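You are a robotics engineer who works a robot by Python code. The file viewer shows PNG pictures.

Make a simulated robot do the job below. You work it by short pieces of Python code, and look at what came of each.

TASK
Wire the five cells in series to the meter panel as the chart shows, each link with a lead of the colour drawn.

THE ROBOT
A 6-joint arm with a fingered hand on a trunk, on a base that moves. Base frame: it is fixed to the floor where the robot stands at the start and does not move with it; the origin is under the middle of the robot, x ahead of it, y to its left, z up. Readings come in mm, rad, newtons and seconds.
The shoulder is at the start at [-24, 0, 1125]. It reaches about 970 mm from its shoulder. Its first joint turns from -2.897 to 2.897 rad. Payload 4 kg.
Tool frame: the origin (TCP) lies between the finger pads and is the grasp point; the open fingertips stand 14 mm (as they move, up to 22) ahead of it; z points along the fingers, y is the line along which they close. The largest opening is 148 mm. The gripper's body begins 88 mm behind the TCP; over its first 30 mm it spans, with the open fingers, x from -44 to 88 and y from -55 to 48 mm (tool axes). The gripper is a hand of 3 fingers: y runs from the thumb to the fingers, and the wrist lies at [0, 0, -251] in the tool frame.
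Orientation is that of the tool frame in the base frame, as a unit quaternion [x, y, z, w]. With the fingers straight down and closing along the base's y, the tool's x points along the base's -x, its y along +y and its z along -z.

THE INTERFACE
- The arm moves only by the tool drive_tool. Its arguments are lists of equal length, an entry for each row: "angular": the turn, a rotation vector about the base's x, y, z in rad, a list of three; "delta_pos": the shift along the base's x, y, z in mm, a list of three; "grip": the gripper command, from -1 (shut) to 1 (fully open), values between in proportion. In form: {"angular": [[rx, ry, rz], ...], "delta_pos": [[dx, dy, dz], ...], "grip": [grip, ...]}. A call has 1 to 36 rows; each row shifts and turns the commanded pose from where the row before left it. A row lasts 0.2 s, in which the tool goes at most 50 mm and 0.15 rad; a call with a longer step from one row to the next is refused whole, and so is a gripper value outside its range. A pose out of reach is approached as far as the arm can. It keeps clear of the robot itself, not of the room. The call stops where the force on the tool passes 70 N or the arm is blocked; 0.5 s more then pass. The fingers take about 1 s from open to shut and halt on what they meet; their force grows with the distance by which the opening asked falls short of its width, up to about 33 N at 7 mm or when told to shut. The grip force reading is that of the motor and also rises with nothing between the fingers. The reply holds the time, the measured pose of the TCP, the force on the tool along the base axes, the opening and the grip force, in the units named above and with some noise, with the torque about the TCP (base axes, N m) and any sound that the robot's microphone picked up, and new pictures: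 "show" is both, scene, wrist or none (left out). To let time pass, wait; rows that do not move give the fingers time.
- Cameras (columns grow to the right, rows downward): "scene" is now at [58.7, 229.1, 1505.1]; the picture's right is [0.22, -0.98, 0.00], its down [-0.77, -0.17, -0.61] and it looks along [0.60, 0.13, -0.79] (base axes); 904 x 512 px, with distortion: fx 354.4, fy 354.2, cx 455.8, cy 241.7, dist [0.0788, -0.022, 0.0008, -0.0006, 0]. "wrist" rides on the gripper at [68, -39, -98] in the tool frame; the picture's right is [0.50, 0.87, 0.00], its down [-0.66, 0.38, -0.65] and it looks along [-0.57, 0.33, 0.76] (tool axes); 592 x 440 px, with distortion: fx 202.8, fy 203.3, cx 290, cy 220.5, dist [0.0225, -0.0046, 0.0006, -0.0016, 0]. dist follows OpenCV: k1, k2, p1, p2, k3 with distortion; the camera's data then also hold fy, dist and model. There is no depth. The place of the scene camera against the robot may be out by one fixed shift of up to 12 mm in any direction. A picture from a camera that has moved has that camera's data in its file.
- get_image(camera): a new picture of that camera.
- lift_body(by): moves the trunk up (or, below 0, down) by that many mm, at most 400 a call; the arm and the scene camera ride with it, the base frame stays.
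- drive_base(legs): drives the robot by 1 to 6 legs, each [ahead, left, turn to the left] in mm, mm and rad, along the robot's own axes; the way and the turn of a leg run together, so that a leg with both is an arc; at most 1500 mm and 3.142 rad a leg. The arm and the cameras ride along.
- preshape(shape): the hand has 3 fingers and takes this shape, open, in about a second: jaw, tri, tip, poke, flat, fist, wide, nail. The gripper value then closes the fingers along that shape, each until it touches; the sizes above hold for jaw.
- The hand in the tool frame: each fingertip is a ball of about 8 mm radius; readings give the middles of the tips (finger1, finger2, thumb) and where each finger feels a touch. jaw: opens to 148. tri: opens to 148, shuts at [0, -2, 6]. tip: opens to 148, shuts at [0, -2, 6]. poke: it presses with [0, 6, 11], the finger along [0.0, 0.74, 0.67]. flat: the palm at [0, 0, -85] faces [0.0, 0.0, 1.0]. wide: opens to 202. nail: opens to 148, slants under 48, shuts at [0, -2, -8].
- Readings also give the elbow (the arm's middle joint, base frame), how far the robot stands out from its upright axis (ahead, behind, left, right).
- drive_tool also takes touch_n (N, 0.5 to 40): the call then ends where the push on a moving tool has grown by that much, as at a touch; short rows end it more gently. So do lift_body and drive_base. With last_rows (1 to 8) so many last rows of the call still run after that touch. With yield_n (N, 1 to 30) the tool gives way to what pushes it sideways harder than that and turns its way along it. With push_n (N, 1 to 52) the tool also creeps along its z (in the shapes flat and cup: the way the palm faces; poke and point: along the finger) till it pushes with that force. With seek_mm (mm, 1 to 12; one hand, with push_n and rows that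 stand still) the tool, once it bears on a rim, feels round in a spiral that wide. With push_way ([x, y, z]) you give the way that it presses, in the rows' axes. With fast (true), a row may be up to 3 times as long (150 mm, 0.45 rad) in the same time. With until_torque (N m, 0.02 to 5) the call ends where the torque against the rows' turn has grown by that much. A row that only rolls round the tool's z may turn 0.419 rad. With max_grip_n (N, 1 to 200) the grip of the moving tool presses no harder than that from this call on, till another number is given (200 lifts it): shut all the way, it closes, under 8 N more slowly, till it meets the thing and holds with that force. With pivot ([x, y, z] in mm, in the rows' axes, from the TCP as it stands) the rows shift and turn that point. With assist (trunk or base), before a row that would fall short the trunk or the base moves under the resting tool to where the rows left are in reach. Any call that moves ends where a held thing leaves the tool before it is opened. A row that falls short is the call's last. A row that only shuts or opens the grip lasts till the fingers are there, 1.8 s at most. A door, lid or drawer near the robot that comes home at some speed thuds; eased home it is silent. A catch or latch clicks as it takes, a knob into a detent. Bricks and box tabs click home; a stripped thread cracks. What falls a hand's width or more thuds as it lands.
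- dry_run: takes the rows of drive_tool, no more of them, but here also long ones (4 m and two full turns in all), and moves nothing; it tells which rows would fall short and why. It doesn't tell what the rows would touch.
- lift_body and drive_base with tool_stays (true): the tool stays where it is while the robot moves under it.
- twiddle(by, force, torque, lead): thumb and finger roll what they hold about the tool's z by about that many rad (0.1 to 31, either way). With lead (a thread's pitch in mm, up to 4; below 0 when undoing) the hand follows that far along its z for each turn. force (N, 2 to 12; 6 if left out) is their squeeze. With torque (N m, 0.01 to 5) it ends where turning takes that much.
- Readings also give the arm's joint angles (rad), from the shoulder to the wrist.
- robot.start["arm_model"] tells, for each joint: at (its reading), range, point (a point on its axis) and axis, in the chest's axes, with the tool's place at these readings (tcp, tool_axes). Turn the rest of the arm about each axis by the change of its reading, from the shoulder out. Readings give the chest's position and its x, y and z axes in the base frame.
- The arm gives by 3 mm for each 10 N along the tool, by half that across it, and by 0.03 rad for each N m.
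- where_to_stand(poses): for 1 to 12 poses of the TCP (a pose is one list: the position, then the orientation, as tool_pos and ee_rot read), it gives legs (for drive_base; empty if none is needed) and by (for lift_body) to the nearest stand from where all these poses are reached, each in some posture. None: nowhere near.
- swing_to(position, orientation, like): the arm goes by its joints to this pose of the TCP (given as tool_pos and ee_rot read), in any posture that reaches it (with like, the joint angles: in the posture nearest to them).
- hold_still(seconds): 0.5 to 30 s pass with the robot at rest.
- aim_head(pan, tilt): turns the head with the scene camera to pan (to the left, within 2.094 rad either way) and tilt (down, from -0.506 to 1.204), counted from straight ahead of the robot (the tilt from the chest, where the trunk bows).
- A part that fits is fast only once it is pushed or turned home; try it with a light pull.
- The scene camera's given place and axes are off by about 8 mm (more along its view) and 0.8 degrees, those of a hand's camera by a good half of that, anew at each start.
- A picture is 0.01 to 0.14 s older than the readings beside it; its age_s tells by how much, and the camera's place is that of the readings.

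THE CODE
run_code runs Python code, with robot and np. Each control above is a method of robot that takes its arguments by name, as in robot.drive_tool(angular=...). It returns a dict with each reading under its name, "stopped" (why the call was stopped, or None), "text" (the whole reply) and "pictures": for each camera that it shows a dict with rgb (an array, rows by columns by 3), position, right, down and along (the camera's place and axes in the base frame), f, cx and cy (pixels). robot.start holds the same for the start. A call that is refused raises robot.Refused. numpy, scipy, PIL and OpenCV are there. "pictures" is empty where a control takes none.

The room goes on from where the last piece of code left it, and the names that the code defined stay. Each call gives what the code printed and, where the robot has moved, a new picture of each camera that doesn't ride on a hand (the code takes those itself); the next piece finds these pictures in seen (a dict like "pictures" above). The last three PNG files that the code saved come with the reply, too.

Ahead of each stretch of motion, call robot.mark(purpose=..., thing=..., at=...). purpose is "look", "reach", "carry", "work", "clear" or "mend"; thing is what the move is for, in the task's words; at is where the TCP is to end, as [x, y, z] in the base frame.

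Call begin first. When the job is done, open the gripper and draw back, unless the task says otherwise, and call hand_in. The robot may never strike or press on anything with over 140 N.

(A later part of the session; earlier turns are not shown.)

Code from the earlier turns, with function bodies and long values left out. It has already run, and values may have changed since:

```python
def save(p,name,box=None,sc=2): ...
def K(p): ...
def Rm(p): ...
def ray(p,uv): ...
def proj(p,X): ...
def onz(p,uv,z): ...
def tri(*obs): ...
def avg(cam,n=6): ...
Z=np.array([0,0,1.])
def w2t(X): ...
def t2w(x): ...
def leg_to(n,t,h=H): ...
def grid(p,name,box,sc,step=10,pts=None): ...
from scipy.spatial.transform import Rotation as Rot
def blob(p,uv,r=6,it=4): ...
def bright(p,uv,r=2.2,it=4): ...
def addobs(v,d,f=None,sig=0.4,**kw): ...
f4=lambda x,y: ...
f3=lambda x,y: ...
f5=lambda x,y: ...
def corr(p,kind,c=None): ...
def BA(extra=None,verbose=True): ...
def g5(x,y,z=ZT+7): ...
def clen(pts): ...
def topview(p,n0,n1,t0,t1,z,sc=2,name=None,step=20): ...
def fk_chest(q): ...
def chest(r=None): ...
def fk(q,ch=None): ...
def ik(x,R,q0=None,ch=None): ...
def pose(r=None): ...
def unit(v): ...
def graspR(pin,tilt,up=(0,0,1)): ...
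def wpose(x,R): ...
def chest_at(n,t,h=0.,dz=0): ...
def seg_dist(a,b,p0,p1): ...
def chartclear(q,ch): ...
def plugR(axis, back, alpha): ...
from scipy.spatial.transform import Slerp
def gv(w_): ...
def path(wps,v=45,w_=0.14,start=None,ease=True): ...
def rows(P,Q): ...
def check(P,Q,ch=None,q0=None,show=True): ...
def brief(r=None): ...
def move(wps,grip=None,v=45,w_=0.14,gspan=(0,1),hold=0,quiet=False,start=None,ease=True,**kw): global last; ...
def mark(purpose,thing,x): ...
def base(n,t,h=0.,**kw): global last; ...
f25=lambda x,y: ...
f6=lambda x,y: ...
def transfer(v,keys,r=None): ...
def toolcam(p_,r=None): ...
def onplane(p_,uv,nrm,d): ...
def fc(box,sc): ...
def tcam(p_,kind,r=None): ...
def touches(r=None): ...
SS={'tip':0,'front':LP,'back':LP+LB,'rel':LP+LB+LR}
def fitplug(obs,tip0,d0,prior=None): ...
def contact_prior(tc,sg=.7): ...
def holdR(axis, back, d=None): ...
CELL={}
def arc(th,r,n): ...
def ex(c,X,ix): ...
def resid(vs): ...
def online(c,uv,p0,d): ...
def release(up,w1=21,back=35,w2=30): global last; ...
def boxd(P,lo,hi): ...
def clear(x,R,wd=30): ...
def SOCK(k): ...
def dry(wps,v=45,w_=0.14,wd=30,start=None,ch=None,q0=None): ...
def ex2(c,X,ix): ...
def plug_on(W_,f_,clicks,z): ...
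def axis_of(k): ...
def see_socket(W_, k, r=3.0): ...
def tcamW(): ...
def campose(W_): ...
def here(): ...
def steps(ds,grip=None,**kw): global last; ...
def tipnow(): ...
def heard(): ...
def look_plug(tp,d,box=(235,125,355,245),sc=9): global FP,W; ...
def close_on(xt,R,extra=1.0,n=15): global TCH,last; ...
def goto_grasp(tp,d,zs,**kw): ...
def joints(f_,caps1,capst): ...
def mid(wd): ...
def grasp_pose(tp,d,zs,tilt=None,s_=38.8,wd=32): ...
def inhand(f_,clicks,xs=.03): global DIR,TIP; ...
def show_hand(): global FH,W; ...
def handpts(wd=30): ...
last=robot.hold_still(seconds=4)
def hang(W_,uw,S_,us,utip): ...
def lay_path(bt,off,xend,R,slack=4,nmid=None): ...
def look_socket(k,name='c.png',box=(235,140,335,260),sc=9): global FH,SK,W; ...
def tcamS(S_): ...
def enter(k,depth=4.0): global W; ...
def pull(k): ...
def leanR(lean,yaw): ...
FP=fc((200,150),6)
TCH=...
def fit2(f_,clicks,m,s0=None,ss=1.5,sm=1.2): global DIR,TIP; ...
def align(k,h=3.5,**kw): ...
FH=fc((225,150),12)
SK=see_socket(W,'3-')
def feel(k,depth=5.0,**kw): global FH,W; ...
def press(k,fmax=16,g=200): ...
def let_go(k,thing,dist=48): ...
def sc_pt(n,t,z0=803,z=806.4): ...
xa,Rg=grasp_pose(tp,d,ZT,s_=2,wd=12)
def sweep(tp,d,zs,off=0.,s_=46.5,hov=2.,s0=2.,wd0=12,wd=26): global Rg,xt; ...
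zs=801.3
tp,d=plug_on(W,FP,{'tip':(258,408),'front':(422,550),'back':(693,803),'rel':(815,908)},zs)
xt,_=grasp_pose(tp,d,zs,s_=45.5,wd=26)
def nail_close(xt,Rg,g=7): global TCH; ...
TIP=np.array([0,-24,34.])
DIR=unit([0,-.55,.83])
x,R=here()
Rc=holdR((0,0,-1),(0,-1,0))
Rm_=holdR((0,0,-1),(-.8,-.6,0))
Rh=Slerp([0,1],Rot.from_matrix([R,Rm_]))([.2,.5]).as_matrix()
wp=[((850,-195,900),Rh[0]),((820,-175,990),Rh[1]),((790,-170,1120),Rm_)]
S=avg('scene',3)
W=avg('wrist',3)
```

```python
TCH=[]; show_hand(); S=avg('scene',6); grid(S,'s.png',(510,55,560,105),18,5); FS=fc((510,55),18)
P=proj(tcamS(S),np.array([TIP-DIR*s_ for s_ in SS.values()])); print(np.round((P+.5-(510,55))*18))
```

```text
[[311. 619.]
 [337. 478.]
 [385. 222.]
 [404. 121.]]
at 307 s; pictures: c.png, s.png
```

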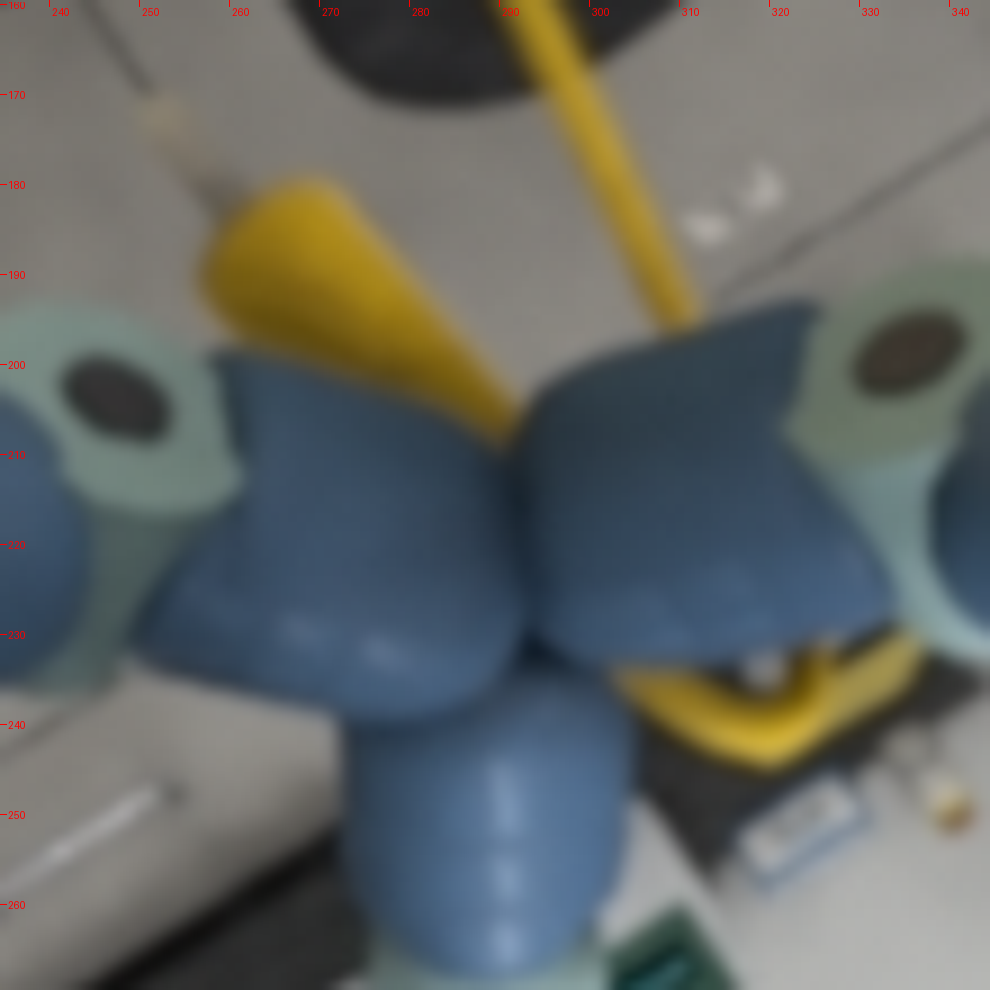

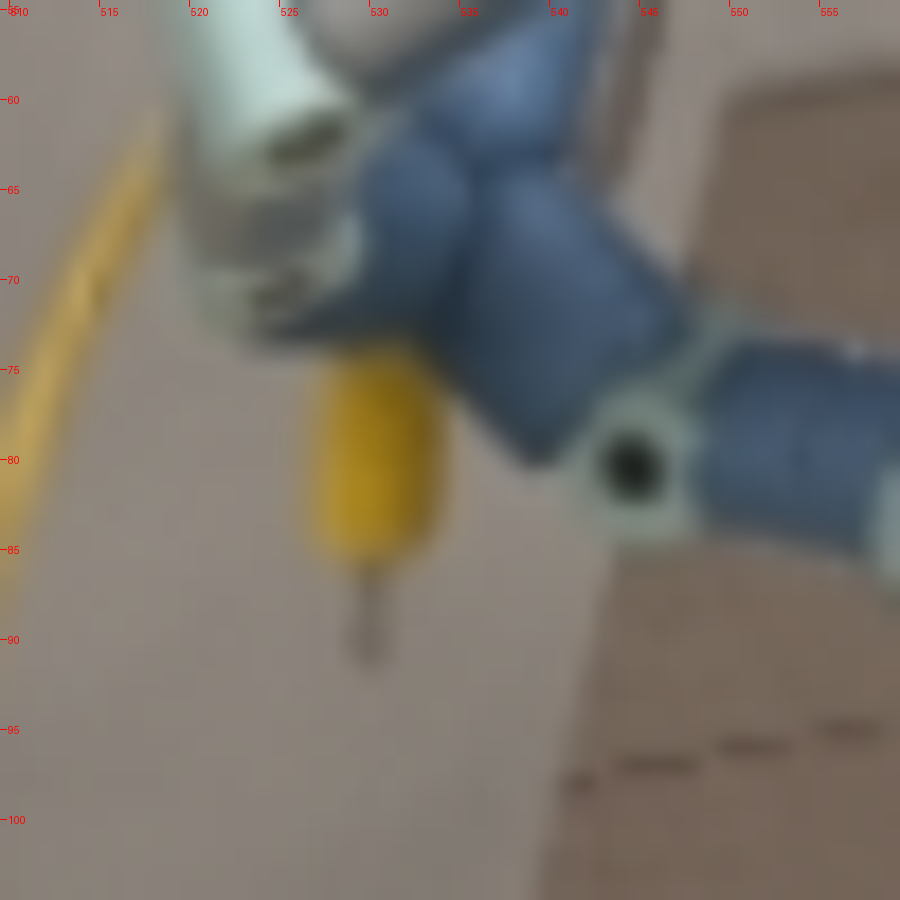

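```python
def fit2(f_,clicks,m=None,s0=None,ss=1.5,sm=1.2,extra=()):
    global TIP,DIR
    TW=tcamW(); sg={'tip':.5,'front':.8,'back':.8,'rel':.8}
    m=np.array(m,float) if m is not None else np.mean(touches()[:2],0)*[.5,1,1]
    def pr(tp,d):
        s_=(tp-m)@d; e=tp-d*s_-m; return list(e/sm)+([(s_-s0)/ss] if s0 else [])
    TIP,DIR=fitplug([(TW,k,f_(*a),sg[k]) for k,a in clicks.items()]+list(extra),TIP,DIR,pr); print('s %.1f'%((TIP-m)@DIR))
fit2(FH,{'tip':(150,103),'front':(268,250)},s0=48.5)
TS=tcamS(S); P=proj(TS,np.array([TIP-DIR*s_ for s_ in SS.values()])); print(np.round((P+.5-(510,55))*18))
fit2(FH,{'tip':(150,103),'front':(268,250)},s0=48.5,extra=[(TS,'tip',FS(368,672),.8),(TS,'front',FS(375,530),1.)])
Ri=holdR((0,0,-1),(-.5,.87,0)); xpre=CELL['3+']+[0,1.5,10]-Ri@TIP; print(xpre,clear(xpre,Ri,5),clear(xpre-[0,0,26],Ri,5))
for az in (125,130,135,140):
    R_=holdR((0,0,-1),(np.cos(np.radians(az)),np.sin(np.radians(az)),0)); x_=CELL['3+']+[0,1.5,10]-R_@TIP; print(az,clear(x_,R_,5),clear(x_-[0,0,26],R_,5))
```

```text
tip [ -0.33 -29.54  30.56] dir [0.004, -0.699, 0.715] alpha 44.3 res [ 0.1  0.3 -0.2 -0.7 -0.  -0.3  0.1  0.1 -0.7] sd [1.02 0.38 1.69]
s 47.4
[[368. 655.]
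 [378. 514.]
 [396. 260.]
 [403. 159.]]
tip [ -0.43 -29.58  30.85] dir [0.001, -0.697, 0.718] alpha 44.1 res [-0.   0.1 -0.3 -0.9 -0.1 -1.1  0.1 -0.8 -0.  -0.3  0.1  0.1 -0.6] sd [0.9  0.34 1.42]
s 47.6
[774.69 272.68 952.74] {'panel': (72, 2), 'chart': (19, 19), 'table': (134, 11), 'lids': (34, 11), 'plugs': (6, 11)} {'panel': (72, 2), 'chart': (12, 19), 'table': (108, 11), 'lids': (8, 11), 'plugs': (3, 11)}
125 {'panel': (75, 2), 'chart': (11, 19), 'table': (134, 11), 'lids': (34, 11), 'plugs': (9, 11)} {'panel': (75, 2), 'chart': (2, 19), 'table': (108, 11), 'lids': (8, 11), 'plugs': (6, 11)}
130 {'panel': (78, 2), 'chart': (3, 19), 'table': (134, 11), 'lids': (34, 11), 'plugs': (11, 11)} {'panel': (78, 2), 'chart': (-7, 19), 'table': (108, 11), 'lids': (8, 11), 'plugs': (9, 11)}
135 {'panel': (82, 2), 'chart': (-3, 19), 'table': (134, 11), 'lids': (34, 11), 'plugs': (14, 11)} {'panel': (82, 2), 'chart': (-16, 19), 'table': (108, 11), 'lids': (8, 11), 'plugs': (12, 11)}
140 {'panel': (85, 2), 'chart': (-7, 19), 'table': (134, 11), 'lids': (34, 11), 'plugs': (17, 11)} {'panel': (85, 2), 'chart': (-23, 19), 'table': (108, 11), 'lids': (8, 11), 'plugs': (14, 1)}
at 310 s; pictures: none, as the robot has not moved
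```

```python
az=np.radians(119); Ri=holdR((0,0,-1),(np.cos(az),np.sin(az),0))
x,R=here(); wp=[((764,-222,1182),Ri)]; o=dry(wp,v=25,w_=.13,wd=5)
xpre=CELL['3+']+[0,1.5,10]-Ri@TIP
P,Q=path([(xpre,Ri),(xpre-[0,0,26],Ri)],start=(np.array([764,65,1182.]),Ri)); o=check(P,Q,chest_at(181,200),np.r_[o[-1,4:6],0,o[-1,6:]])
mark('carry','yellow lead, first plug to cell 3 plus',(764,65,1182))
move(wp,v=25,w_=.13)
base(181,200)
last=robot.hold_still(seconds=1.5)
for i in range(3):
    W=robot.get_image(camera='wrist')['pictures']['wrist']
W=avg('wrist',4); save(W,'w.png',None,2); S=avg('scene',3)
```

```text
rows 15 ikerr 0.0 maxdq 0.44 chart fore/hand 302 234 q min [-0.03, 0.16, 1.52, -0.85, 0.33, -1.52] max [0.36, 0.37, 1.79, 0.81, 0.98, 1.51] end [-0.03, 0.29, 1.52, -0.85, 0.98, 1.51]
{'panel': (131, 15, 15), 'chart': (139, 15, 7), 'table': (306, 11, 0), 'lids': (293, 1, 0), 'plugs': (458, 15, 10)}
every row is in reach
rows 10 ikerr 0.0 maxdq 0.09 chart fore/hand 66 46 q min [-0.4, 0.29, 1.5, -1.06, 0.99, 1.51] max [-0.04, 0.76, 1.53, -0.85, 1.08, 2.18] end [-0.4, 0.76, 1.5, -1.06, 0.99, 2.18]
t=317.3 x [ 763.61 -219.75 1181.7 ] z [0.343, -0.61, -0.714] y [0.348, -0.624, 0.7] F [-0.02  0.36  0.  ] w 3.0 gf 8.9 tips [[8.8, 3.1, -9.4], [-7.5, 3.2, -7.9], [0.5, -6.9, -10.4]] stop None
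  | touch: [[4.1, 3.6, -4.5], [-3.0, 2.3, -4.2], -]
  | joints allow a turn about the tool's z of: [1.396, -4.538]
  | stops so far: 1
t=320.6 x [ 765.59   62.66 1181.  ] z [0.342, -0.61, -0.715] y [0.349, -0.624, 0.699] F [-0.07  0.27 -0.3 ] w 3.0 gf 9.0 tips [[8.8, 3.1, -9.4], [-7.5, 3.2, -7.9], [0.5, -6.9, -10.4]] stop None
  | touch: [[3.0, 2.3, -3.1], [-3.4, 1.6, -3.9], -]
  | stops so far: 1
base [183.94 200.05   0.  ] 0.001 [630.0, 278.0, 348.0, 260.0]
at 323 s; pictures: scene, w.png
```

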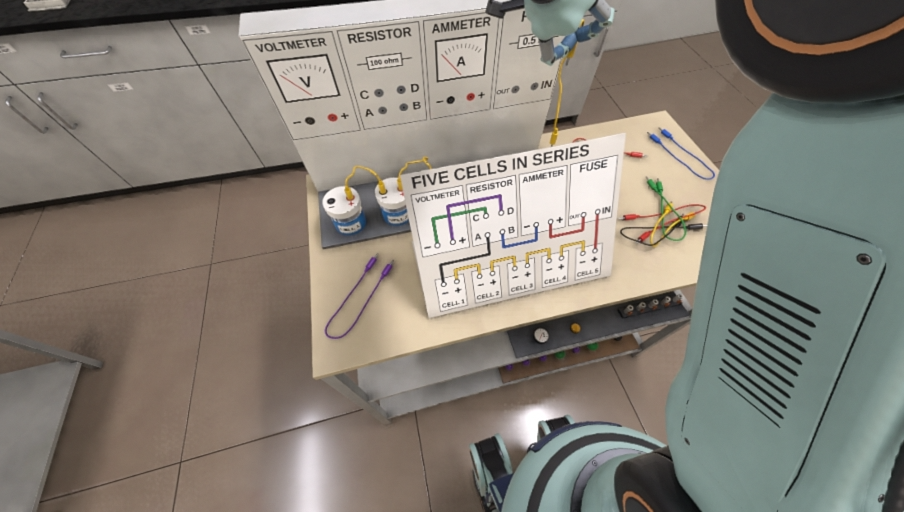

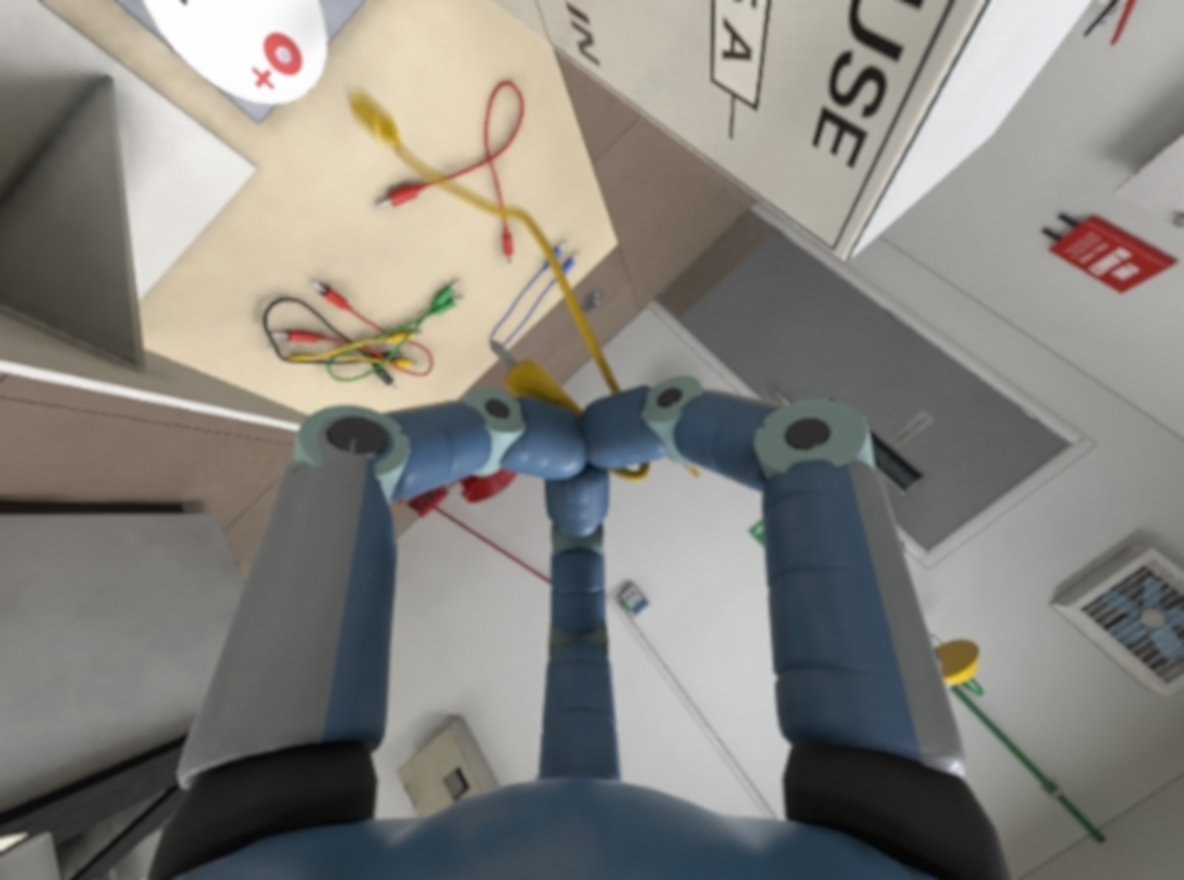

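```python
W=avg('wrist',14); S=avg('scene',14); grid(W,'c.png',(120,10,220,90),10,10); FH=fc((120,10),10); grid(S,'s.png',(535,110,580,160),18,5); FS=fc((535,110),18)
```

```text
at 326 s; pictures: c.png, s.png
```

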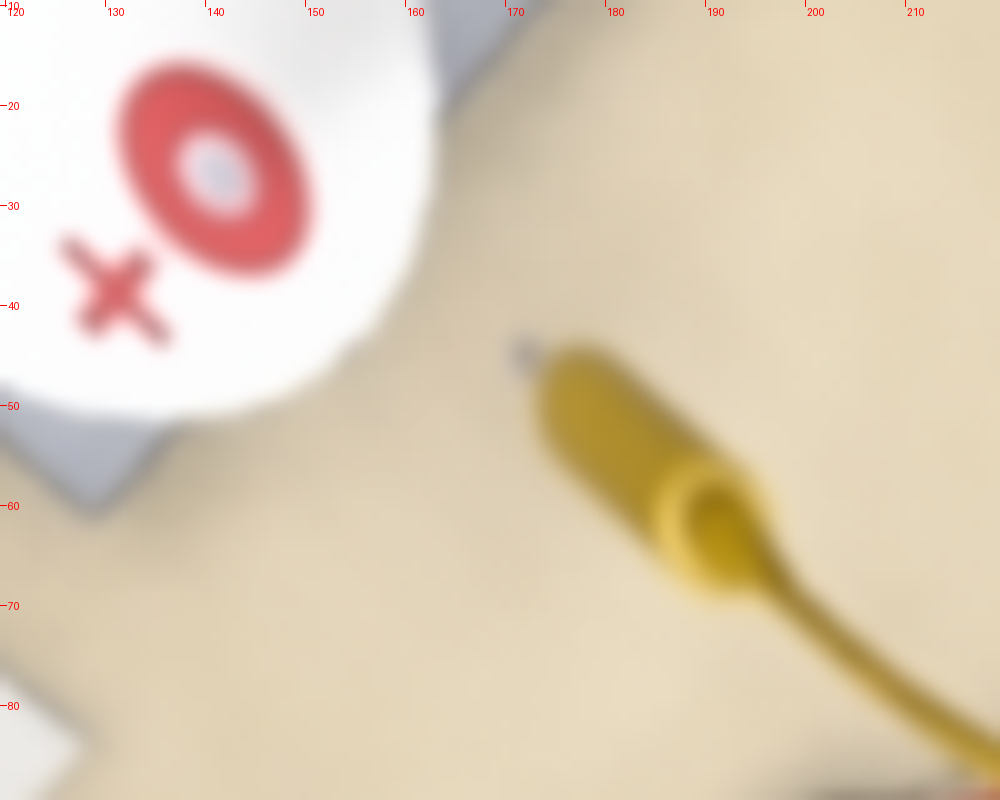

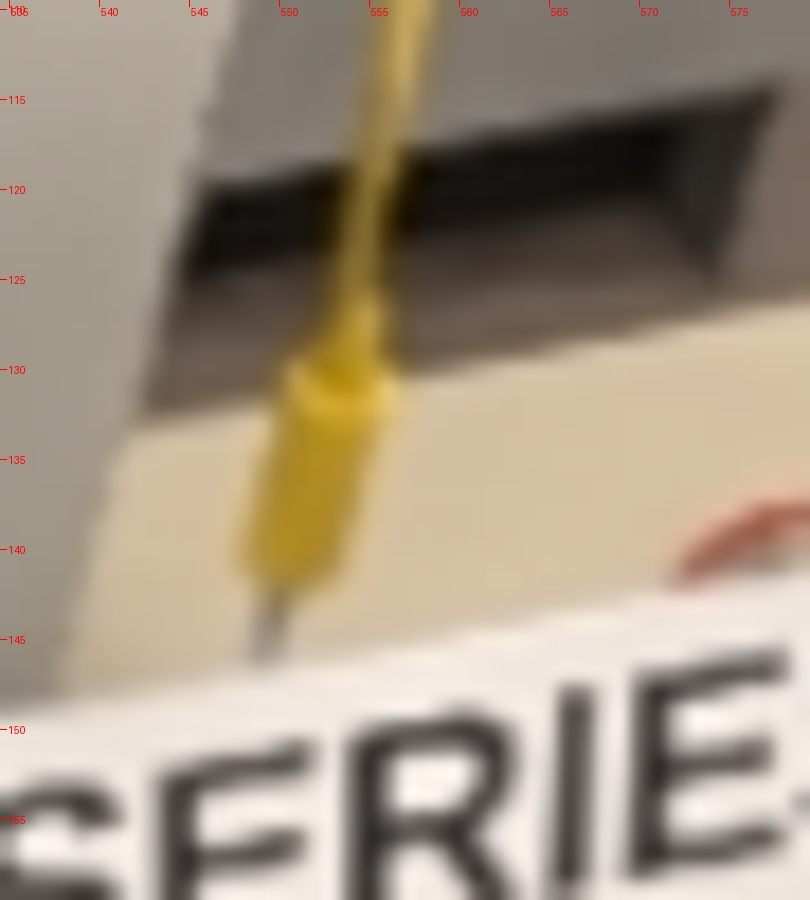

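```python
off=hang(W,FH(714,528),S,FS(338,385),FH(518,347)); print(w2t(onz(corr(W,'w'),FH(218,176),900)),CELL['5+'])
xpre=CELL['3+']+[0,1.5,12]-Ri@TIP
bt=np.array([775,43,900.]); wp=lay_path(bt,off,xpre,Ri,slack=3)
for a in wp: print(a[0],clear(a[0],Ri,5))
o=dry(wp,v=22,wd=5)
```

```text
back [786.39  38.12 973.52] [0.4, 0.4] tip [784.05  38.28 931.59] from TCP [  18.55  -26.37 -248.68]
[772.26  51.06 900.  ] [773.8  50.5 900. ]
r0 250 r1 236 th 6 77
[ 756.45   69.37 1155.68] {'panel': (93, 2), 'chart': (100, 12), 'table': (337, 11), 'lids': (237, 11), 'plugs': (263, 15)}
[ 756.81   75.09 1144.98] {'panel': (90, 2), 'chart': (92, 12), 'table': (326, 11), 'lids': (226, 11), 'plugs': (251, 15)}
[ 760.1   128.01 1131.52] {'panel': (86, 2), 'chart': (84, 12), 'table': (313, 11), 'lids': (213, 11), 'plugs': (219, 12)}
[ 763.75  181.14 1102.73] {'panel': (82, 2), 'chart': (70, 12), 'table': (284, 11), 'lids': (184, 11), 'plugs': (169, 12)}
[ 767.4   224.75 1061.49] {'panel': (79, 2), 'chart': (58, 14), 'table': (243, 11), 'lids': (143, 11), 'plugs': (117, 12)}
[ 771.05  255.91 1010.9 ] {'panel': (75, 2), 'chart': (38, 17), 'table': (192, 11), 'lids': (92, 11), 'plugs': (61, 11)}
[774.7  272.68 954.74] {'panel': (71, 2), 'chart': (22, 19), 'table': (136, 11), 'lids': (36, 11), 'plugs': (7, 11)}
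rows 17 ikerr 0.0 maxdq 0.06 chart fore/hand 88 56 q min [-0.4, 0.28, 1.51, -1.03, 0.94, 1.52] max [-0.03, 0.71, 1.63, -0.85, 1.06, 2.14] end [-0.4, 0.71, 1.51, -1.03, 1.02, 2.14]
{'panel': (71, 2, 17), 'chart': (22, 19, 17), 'table': (136, 11, 17), 'lids': (36, 11, 17), 'plugs': (7, 11, 17)}
every row is in reach
at 326 s; pictures: scene
```

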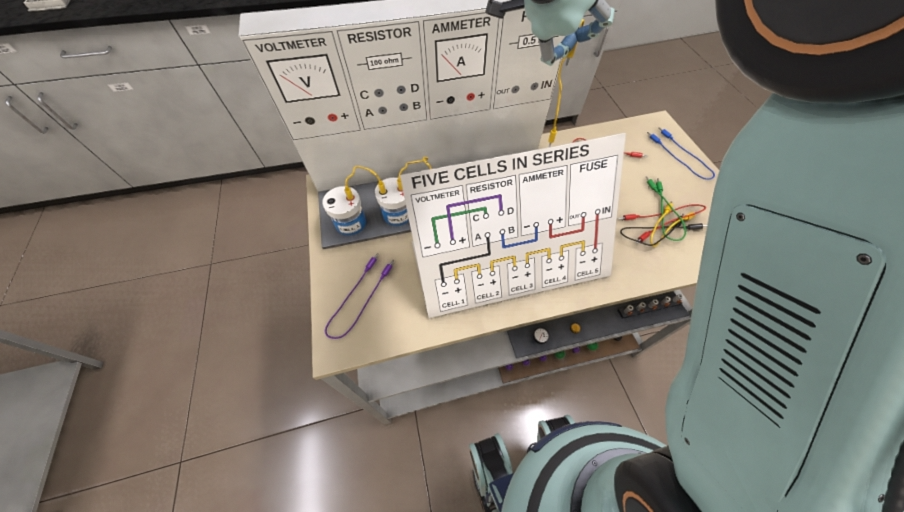

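```python
bt=np.array([779.5,42.5,900.]); wp=lay_path(bt,off,xpre,Ri,slack=3)
mark('carry','yellow lead, first plug to cell 3 plus',xpre)
move(wp[:2],v=7,start=here(),quiet=True)
move(wp[2:],v=20)
look_socket('3+',box=(215,140,335,260),sc=8)
save(W,'w.png',None,2)
```

```text
r0 250 r1 237 th 6 77
t=331.7 x [773.06 272.09 954.7 ] z [0.332, -0.611, -0.719] y [0.348, -0.629, 0.695] F [-0.12  0.19  0.6 ] w 2.0 gf 9.0 tips [[8.8, 3.1, -9.4], [-8.1, 4.1, -8.1], [0.3, -6.5, -9.5]] stop None
  | touch: [[2.8, 2.8, -2.9], [-2.9, 2.2, -3.4], -]
  | joints allow a turn about the tool's z of: [0.873, -5.061]
  | stops so far: 1
socket [774.2 272.3 900. ] off [-0.2  1.6  0. ] tip [772.64 271.61 910.29] dir [-0.  0. -1.]
pred [[293.0, 252.0], [396.0, 376.0], [590.0, 611.0], [671.0, 708.0]]
at 332 s; pictures: scene, c.png, w.png
```

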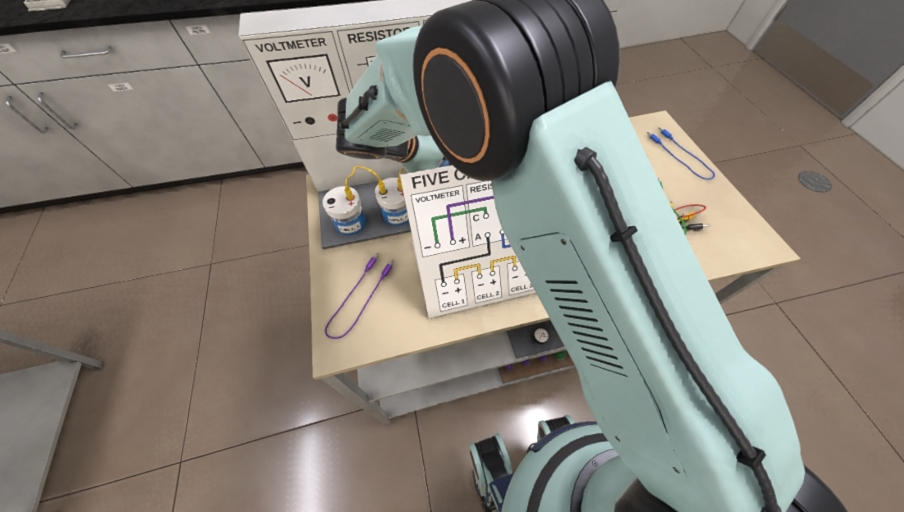

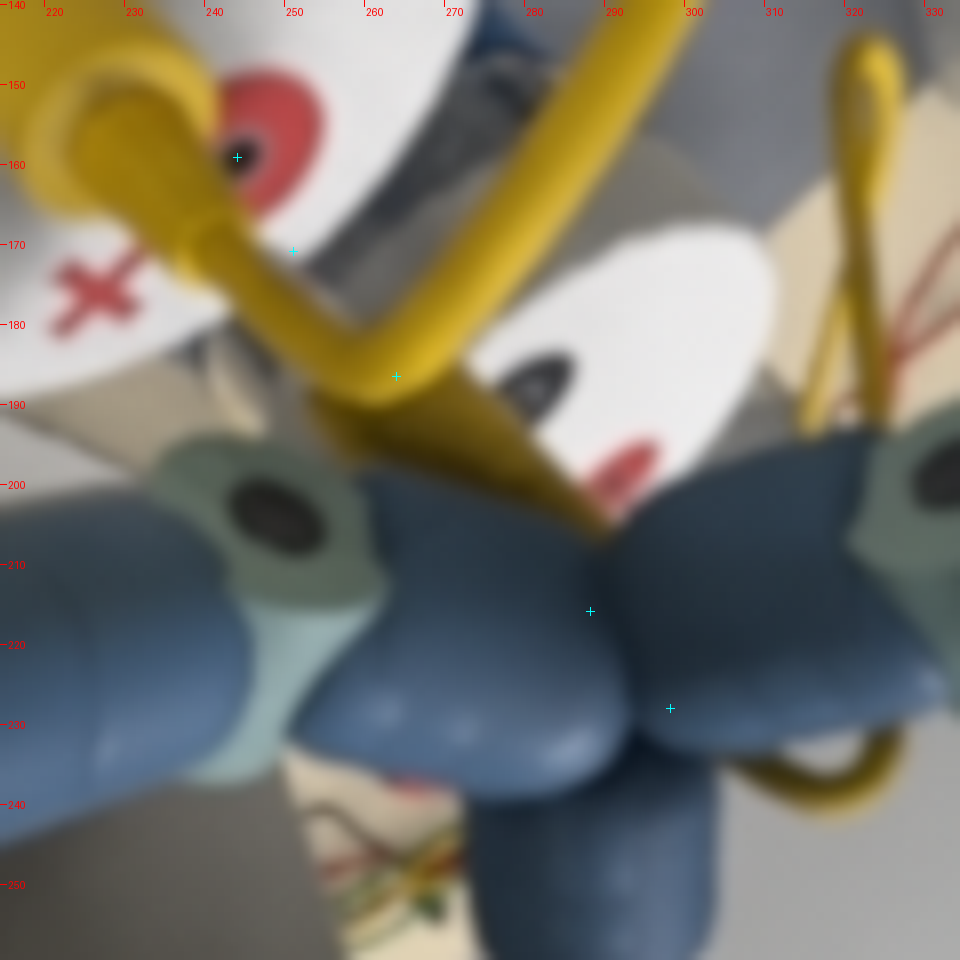

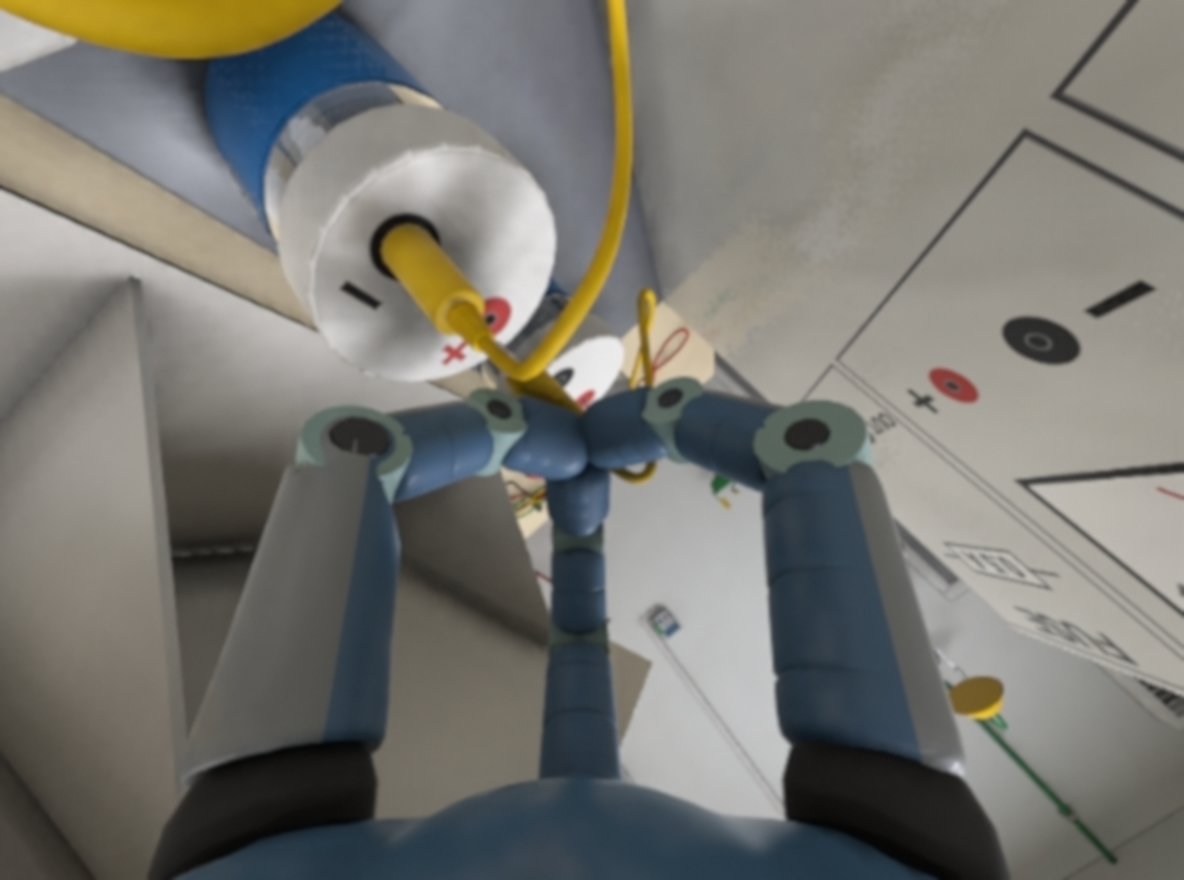

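```python
W=avg('wrist',10); q=dict(W); q['rgb']=np.clip(255*(W['rgb']/255.)**.75,0,255).astype(np.uint8); FH=fc((230,150),15)
P=proj(tcamW(),np.array([TIP-DIR*s_ for s_ in SS.values()])); print(np.round((P+.5-(230,150))*15).tolist()); grid(q,'c.png',(230,150,300,215),15,5,P)
```

```text
[[325.0, 322.0], [518.0, 556.0], [882.0, 996.0], [1033.0, 1178.0]]
at 332 s; pictures: c.png
```

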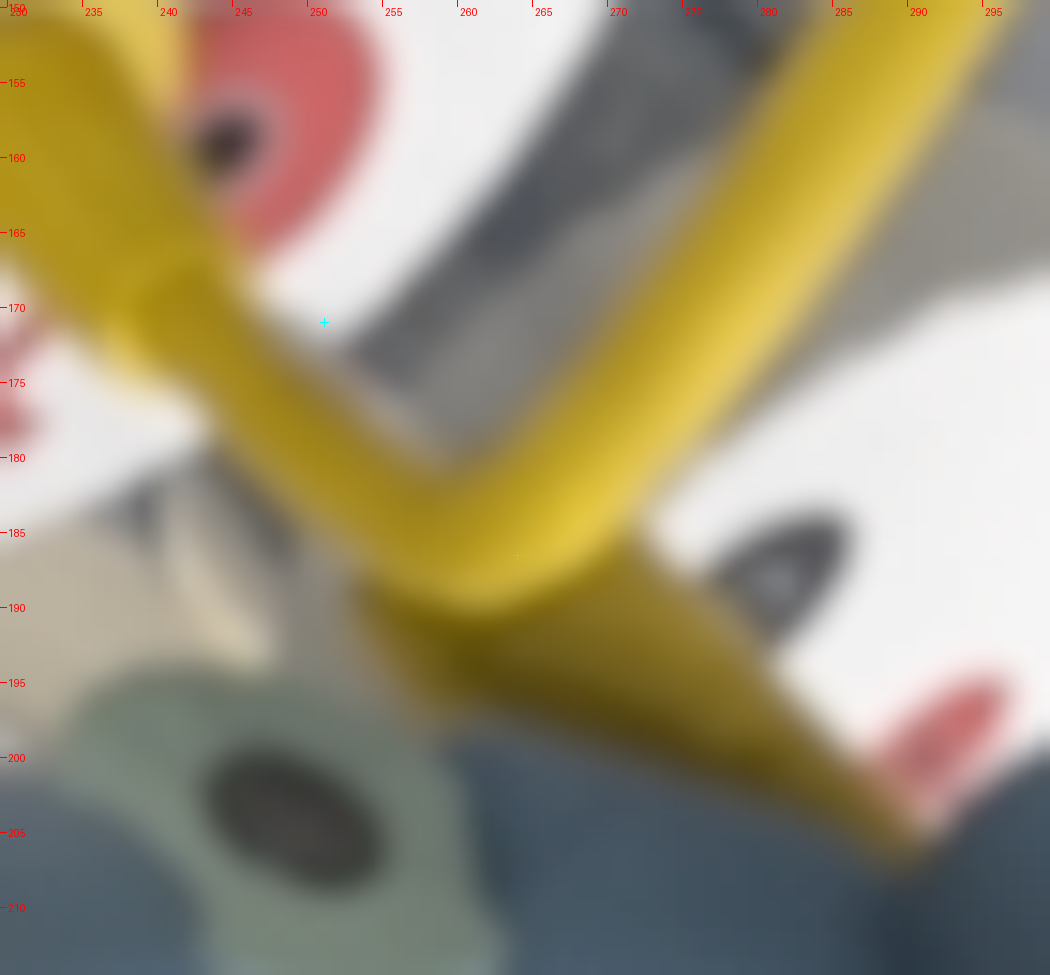

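```python
fit2(FH,{'tip':(256,328),'front':(472,560)},s0=47.8,ss=.7); x,R=here(); print(x+R@TIP,R@DIR)
def look2(k,box=(225,150,305,230),sc=12):
    global W,FH,SK
    W=avg('wrist',5); x,R=campose(W); FH=fc(box[:2],sc)
    P=proj(tcamW(),np.array([TIP-DIR*s_ for s_ in SS.values()])); ps=proj(corr(W,'w'),t2w(SK)); print('pred',np.round((P+.5-box[:2])*sc).tolist(),'sock',np.round((ps+.5-box[:2])*sc).tolist(),'tip-SK',x+R@TIP-SK)
    q=dict(W); q['rgb']=np.clip(255*(W['rgb']/255.)**.8,0,255).astype(np.uint8); grid(q,'c.png',box,sc,10,np.r_[ps,P])
dv=R@DIR; R2=Rot.from_rotvec(np.cross(dv,-Z)).as_matrix()@R; x2=SK-[0,0,17]-R2@TIP; print(clear(x2,R2,5))
```

```text
tip [ -1.49 -32.16  29.44] dir [-0.029, -0.731, 0.681] alpha 47.1 res [ 0.1  0.1 -0.4 -0.4 -0.  -0.1  0.1  0.1 -0.3] sd [0.7  0.33 1.05]
s 47.6
[770.34 273.6  909.51] [-0.05  0.03 -1.  ]
{'panel': (74, 2), 'chart': (9, 19), 'table': (106, 11), 'lids': (6, 11), 'plugs': (2, 11)}
at 332 s; pictures: none, as the robot has not moved
```

```python
mark('work','yellow plug into cell 3 plus',SK-[0,0,15]-R@TIP)
e=SK+[0,0,3.5]-tipnow(); steps([e/2,e/2,0*e]); look2('3+')
```

```text
pred [[266.0, 263.0], [434.0, 445.0], [749.0, 784.0], [878.0, 924.0]] sock [[207.0, 253.0]] tip-SK [ 2.21 -0.23  3.  ]
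at 332 s; pictures: scene, c.png
```

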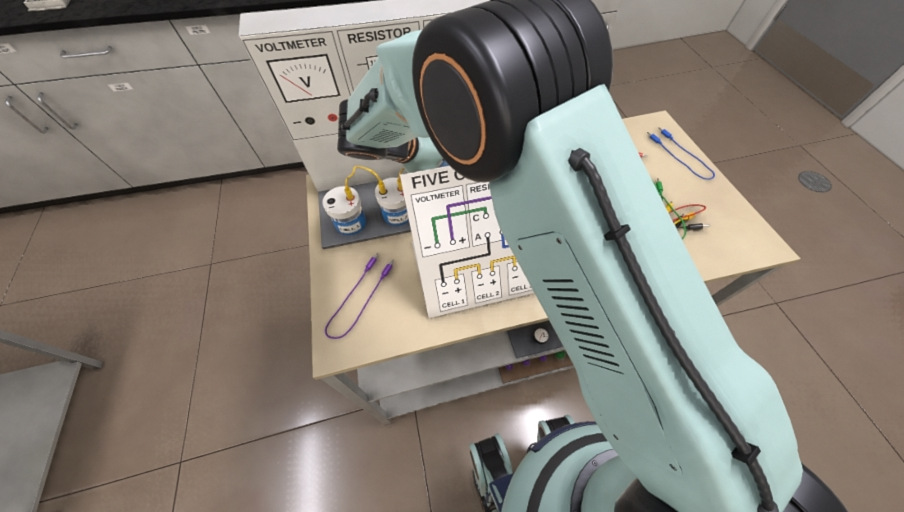

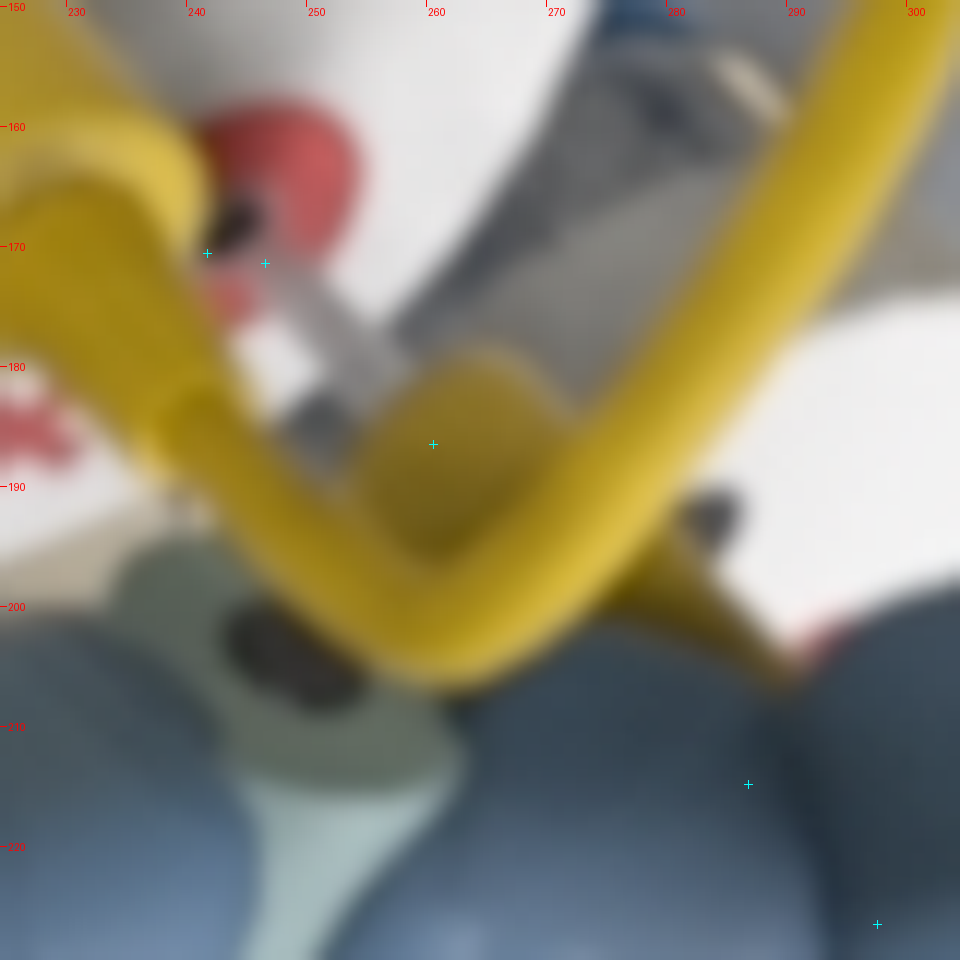

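```python
look2('3+'); print(w2t(onz(corr(W,'w'),FH(237,225),900)),SK)
```

```text
pred [[266.0, 263.0], [434.0, 445.0], [749.0, 784.0], [878.0, 924.0]] sock [[207.0, 253.0]] tip-SK [ 2.21 -0.23  3.  ]
[776.54 272.26 900.  ] [774.2 272.3 900. ]
at 332 s; pictures: c.png
```

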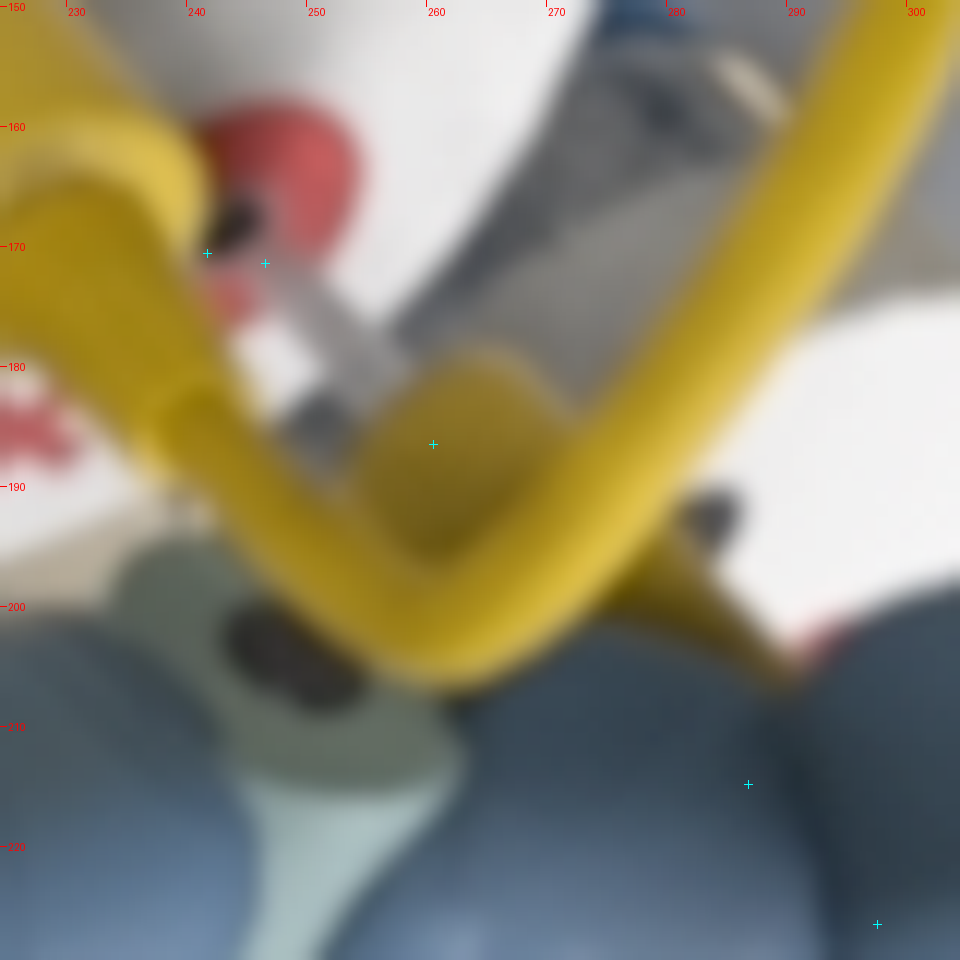

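```python
SK=w2t(onz(corr(W,'w'),FH(237,225),900)); feel('3+')
```

```text
lat [0.12 0.2  0.  ] h 3.0
tip-socket [-1.31 -0.5  -4.18] F [-0.12 -0.98  1.3 ] None [[2.3, 2.6, -3.1], [-2.6, 1.6, -2.4], None]
at 334 s; pictures: scene, c.png
```

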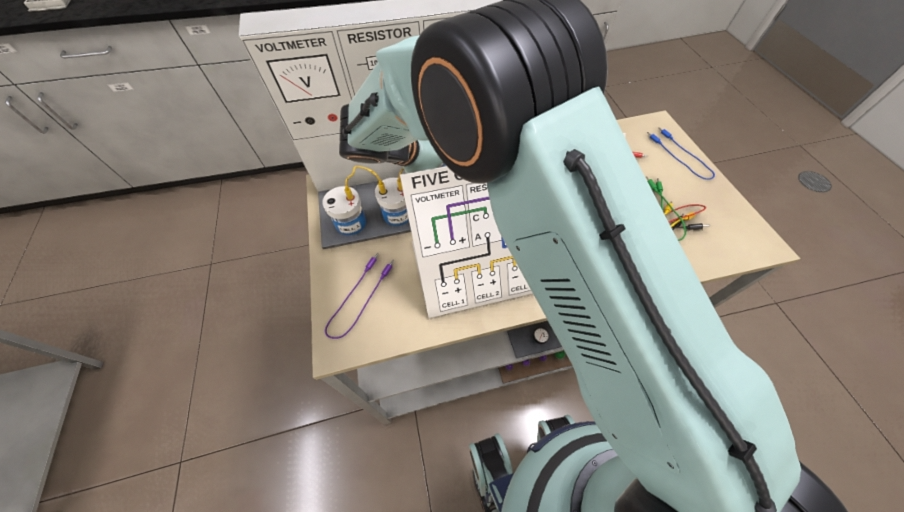

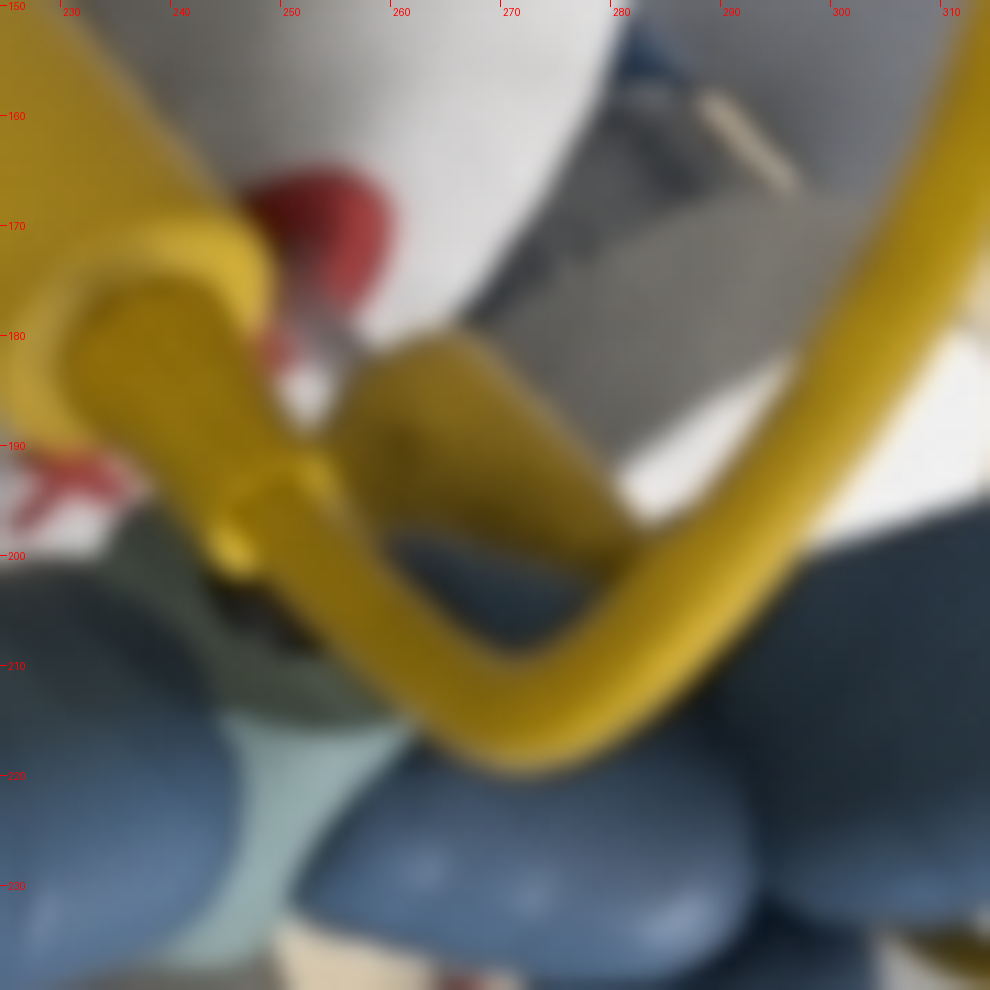

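```python
ok=press('3+',g=16); print(ok)
W=avg('wrist',3); save(W,'w.png',(100,60,450,320),3)
if ok: print(pull('3+'))
```

```text
depth 11.6 F [-3.15  0.97  4.7 ] touch [] [[3.1, 3.3, -2.8], [-3.0, 2.9, -2.7], None]
depth 11.7 F [-0.52 -0.27  8.6 ] None [] [[3.1, 3.4, -3.0], [-3.1, 3.6, -3.0], None]
depth 12.1 F [-4.58 -1.2  12.7 ] None [] [None, [-3.1, 3.2, -2.5], None]
False
at 338 s; pictures: scene, w.png
```

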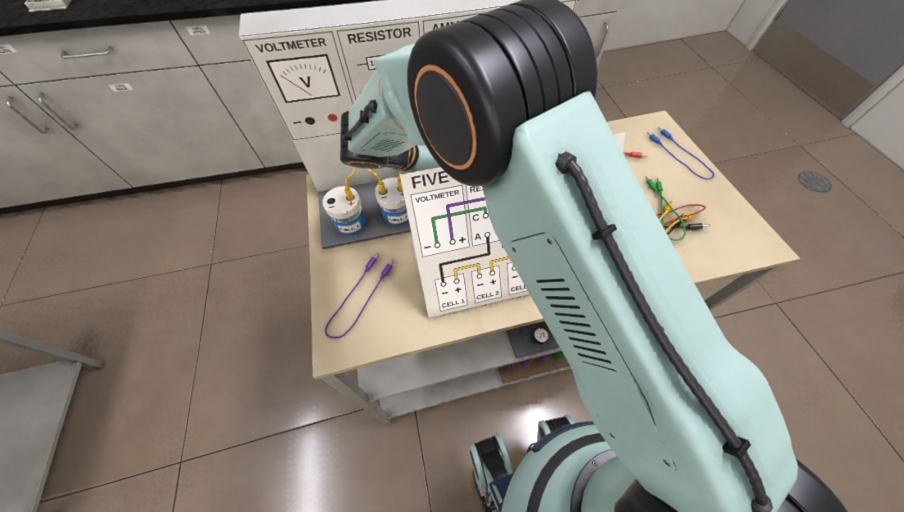

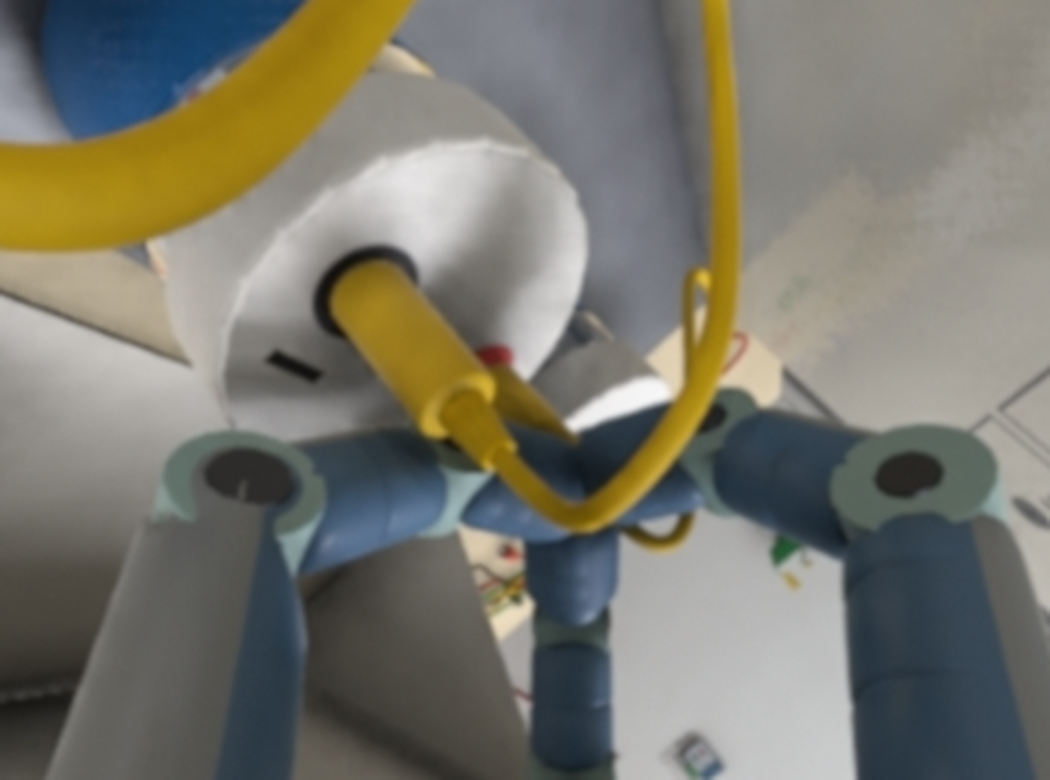

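```python
print(last['text']); F=w2t(last['force']); T=w2t(last['torque'])*1000; x,R=here(); r=np.cross(F,T)/(F@F); print('F',F,'T',T,'lever',r, 'x',x); 
for lam in (0,20,40,100,130): print(x+r+unit(F)*lam)
print('camera',x+R@np.array([68,-39,-98]),x+R@np.array([76,-43.6,-107.6]),clear(x,R,5))
```

```text
time: 338.3
tool_pos: [523.5, 633.7, 930.6]
ee_rot: [0.803, 0.463, 0.186, 0.326]
force: [-3.3, -3.4, 12.7]
torque: [-0.03, 0.01, -0.02]
grip_width: 0.5
gripper_force: 16.1
shape: nail
fingertips: [[7.8, 3.4, -8.2], [-8.0, 4.6, -7.6], [0.2, -5.2, -10.0]]
touch: [-, [-3.1, 3.2, -2.5], -]
joint angles: [-0.396, 0.761, 0.0, 1.494, -1.045, 1.0, 2.169]
elbow: [225.7, 501.7, 1332.9]
joints allow a turn about the tool's z of: [0.698, -5.061]
trunk travel left (down, up): [-275.0, 42.0]
robot x, y, heading: [53.6, 266.6, 0.546]
stands out: [642.0, 279.0, 348.0, 260.0]
chest position: [5.8, 237.6, 1128.5]
chest axes: [[0.846, 0.5168, -0.131], [-0.5212, 0.8534, 0.0001], [0.1119, 0.0682, 0.9914]]
head pan, tilt: [-0.25, 0.998]
stops so far: 1
F [-4.58 -1.2  12.7 ] T [-20.48  24.09 -20.  ] lever [-1.53 -1.91 -0.73] x [776.94 271.87 931.41]
[775.41 269.96 930.68]
[768.65 268.19 949.42]
[761.88 266.42 968.16]
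[ 741.59  261.11 1024.37]
[ 731.45  258.46 1052.48]
camera [790.45 388.99 974.43] [792.67 401.59 978.1 ] {'panel': (69, 2), 'chart': (18, 19), 'table': (113, 11), 'lids': (13, 11), 'plugs': (1, 11)}
at 338 s; pictures: none, as the robot has not moved
```

```python
def push_more(k,n=3,g=18,fl=24):
    ax=axis_of(k); sn=[]
    for it in range(n):
        F=w2t(last['force']); lat=F-ax*(F@ax); lat=lat*.3 if np.linalg.norm(lat)>1.5 else 0*lat
        steps([lat-ax*.8,-ax*1.4,0*ax,0*ax],max_grip_n=g); sn+=heard(); F=w2t(last['force'])
        print('depth %.1f'%-((tipnow()-SK)@ax),'F',F,heard(),touches())
        if sn or F@ax>fl: break
    return bool(sn)
ok=push_more('3+'); print(ok)
W=avg('wrist',3); save(W,'w.png',(200,120,350,260),7)
```

```text
depth 17.4 F [-0.72  0.55 10.3 ] ['heard: snap'] [[3.5, 2.5, -2.9], [-3.6, 3.4, -2.5], None]
True
at 339 s; pictures: scene, w.png
```

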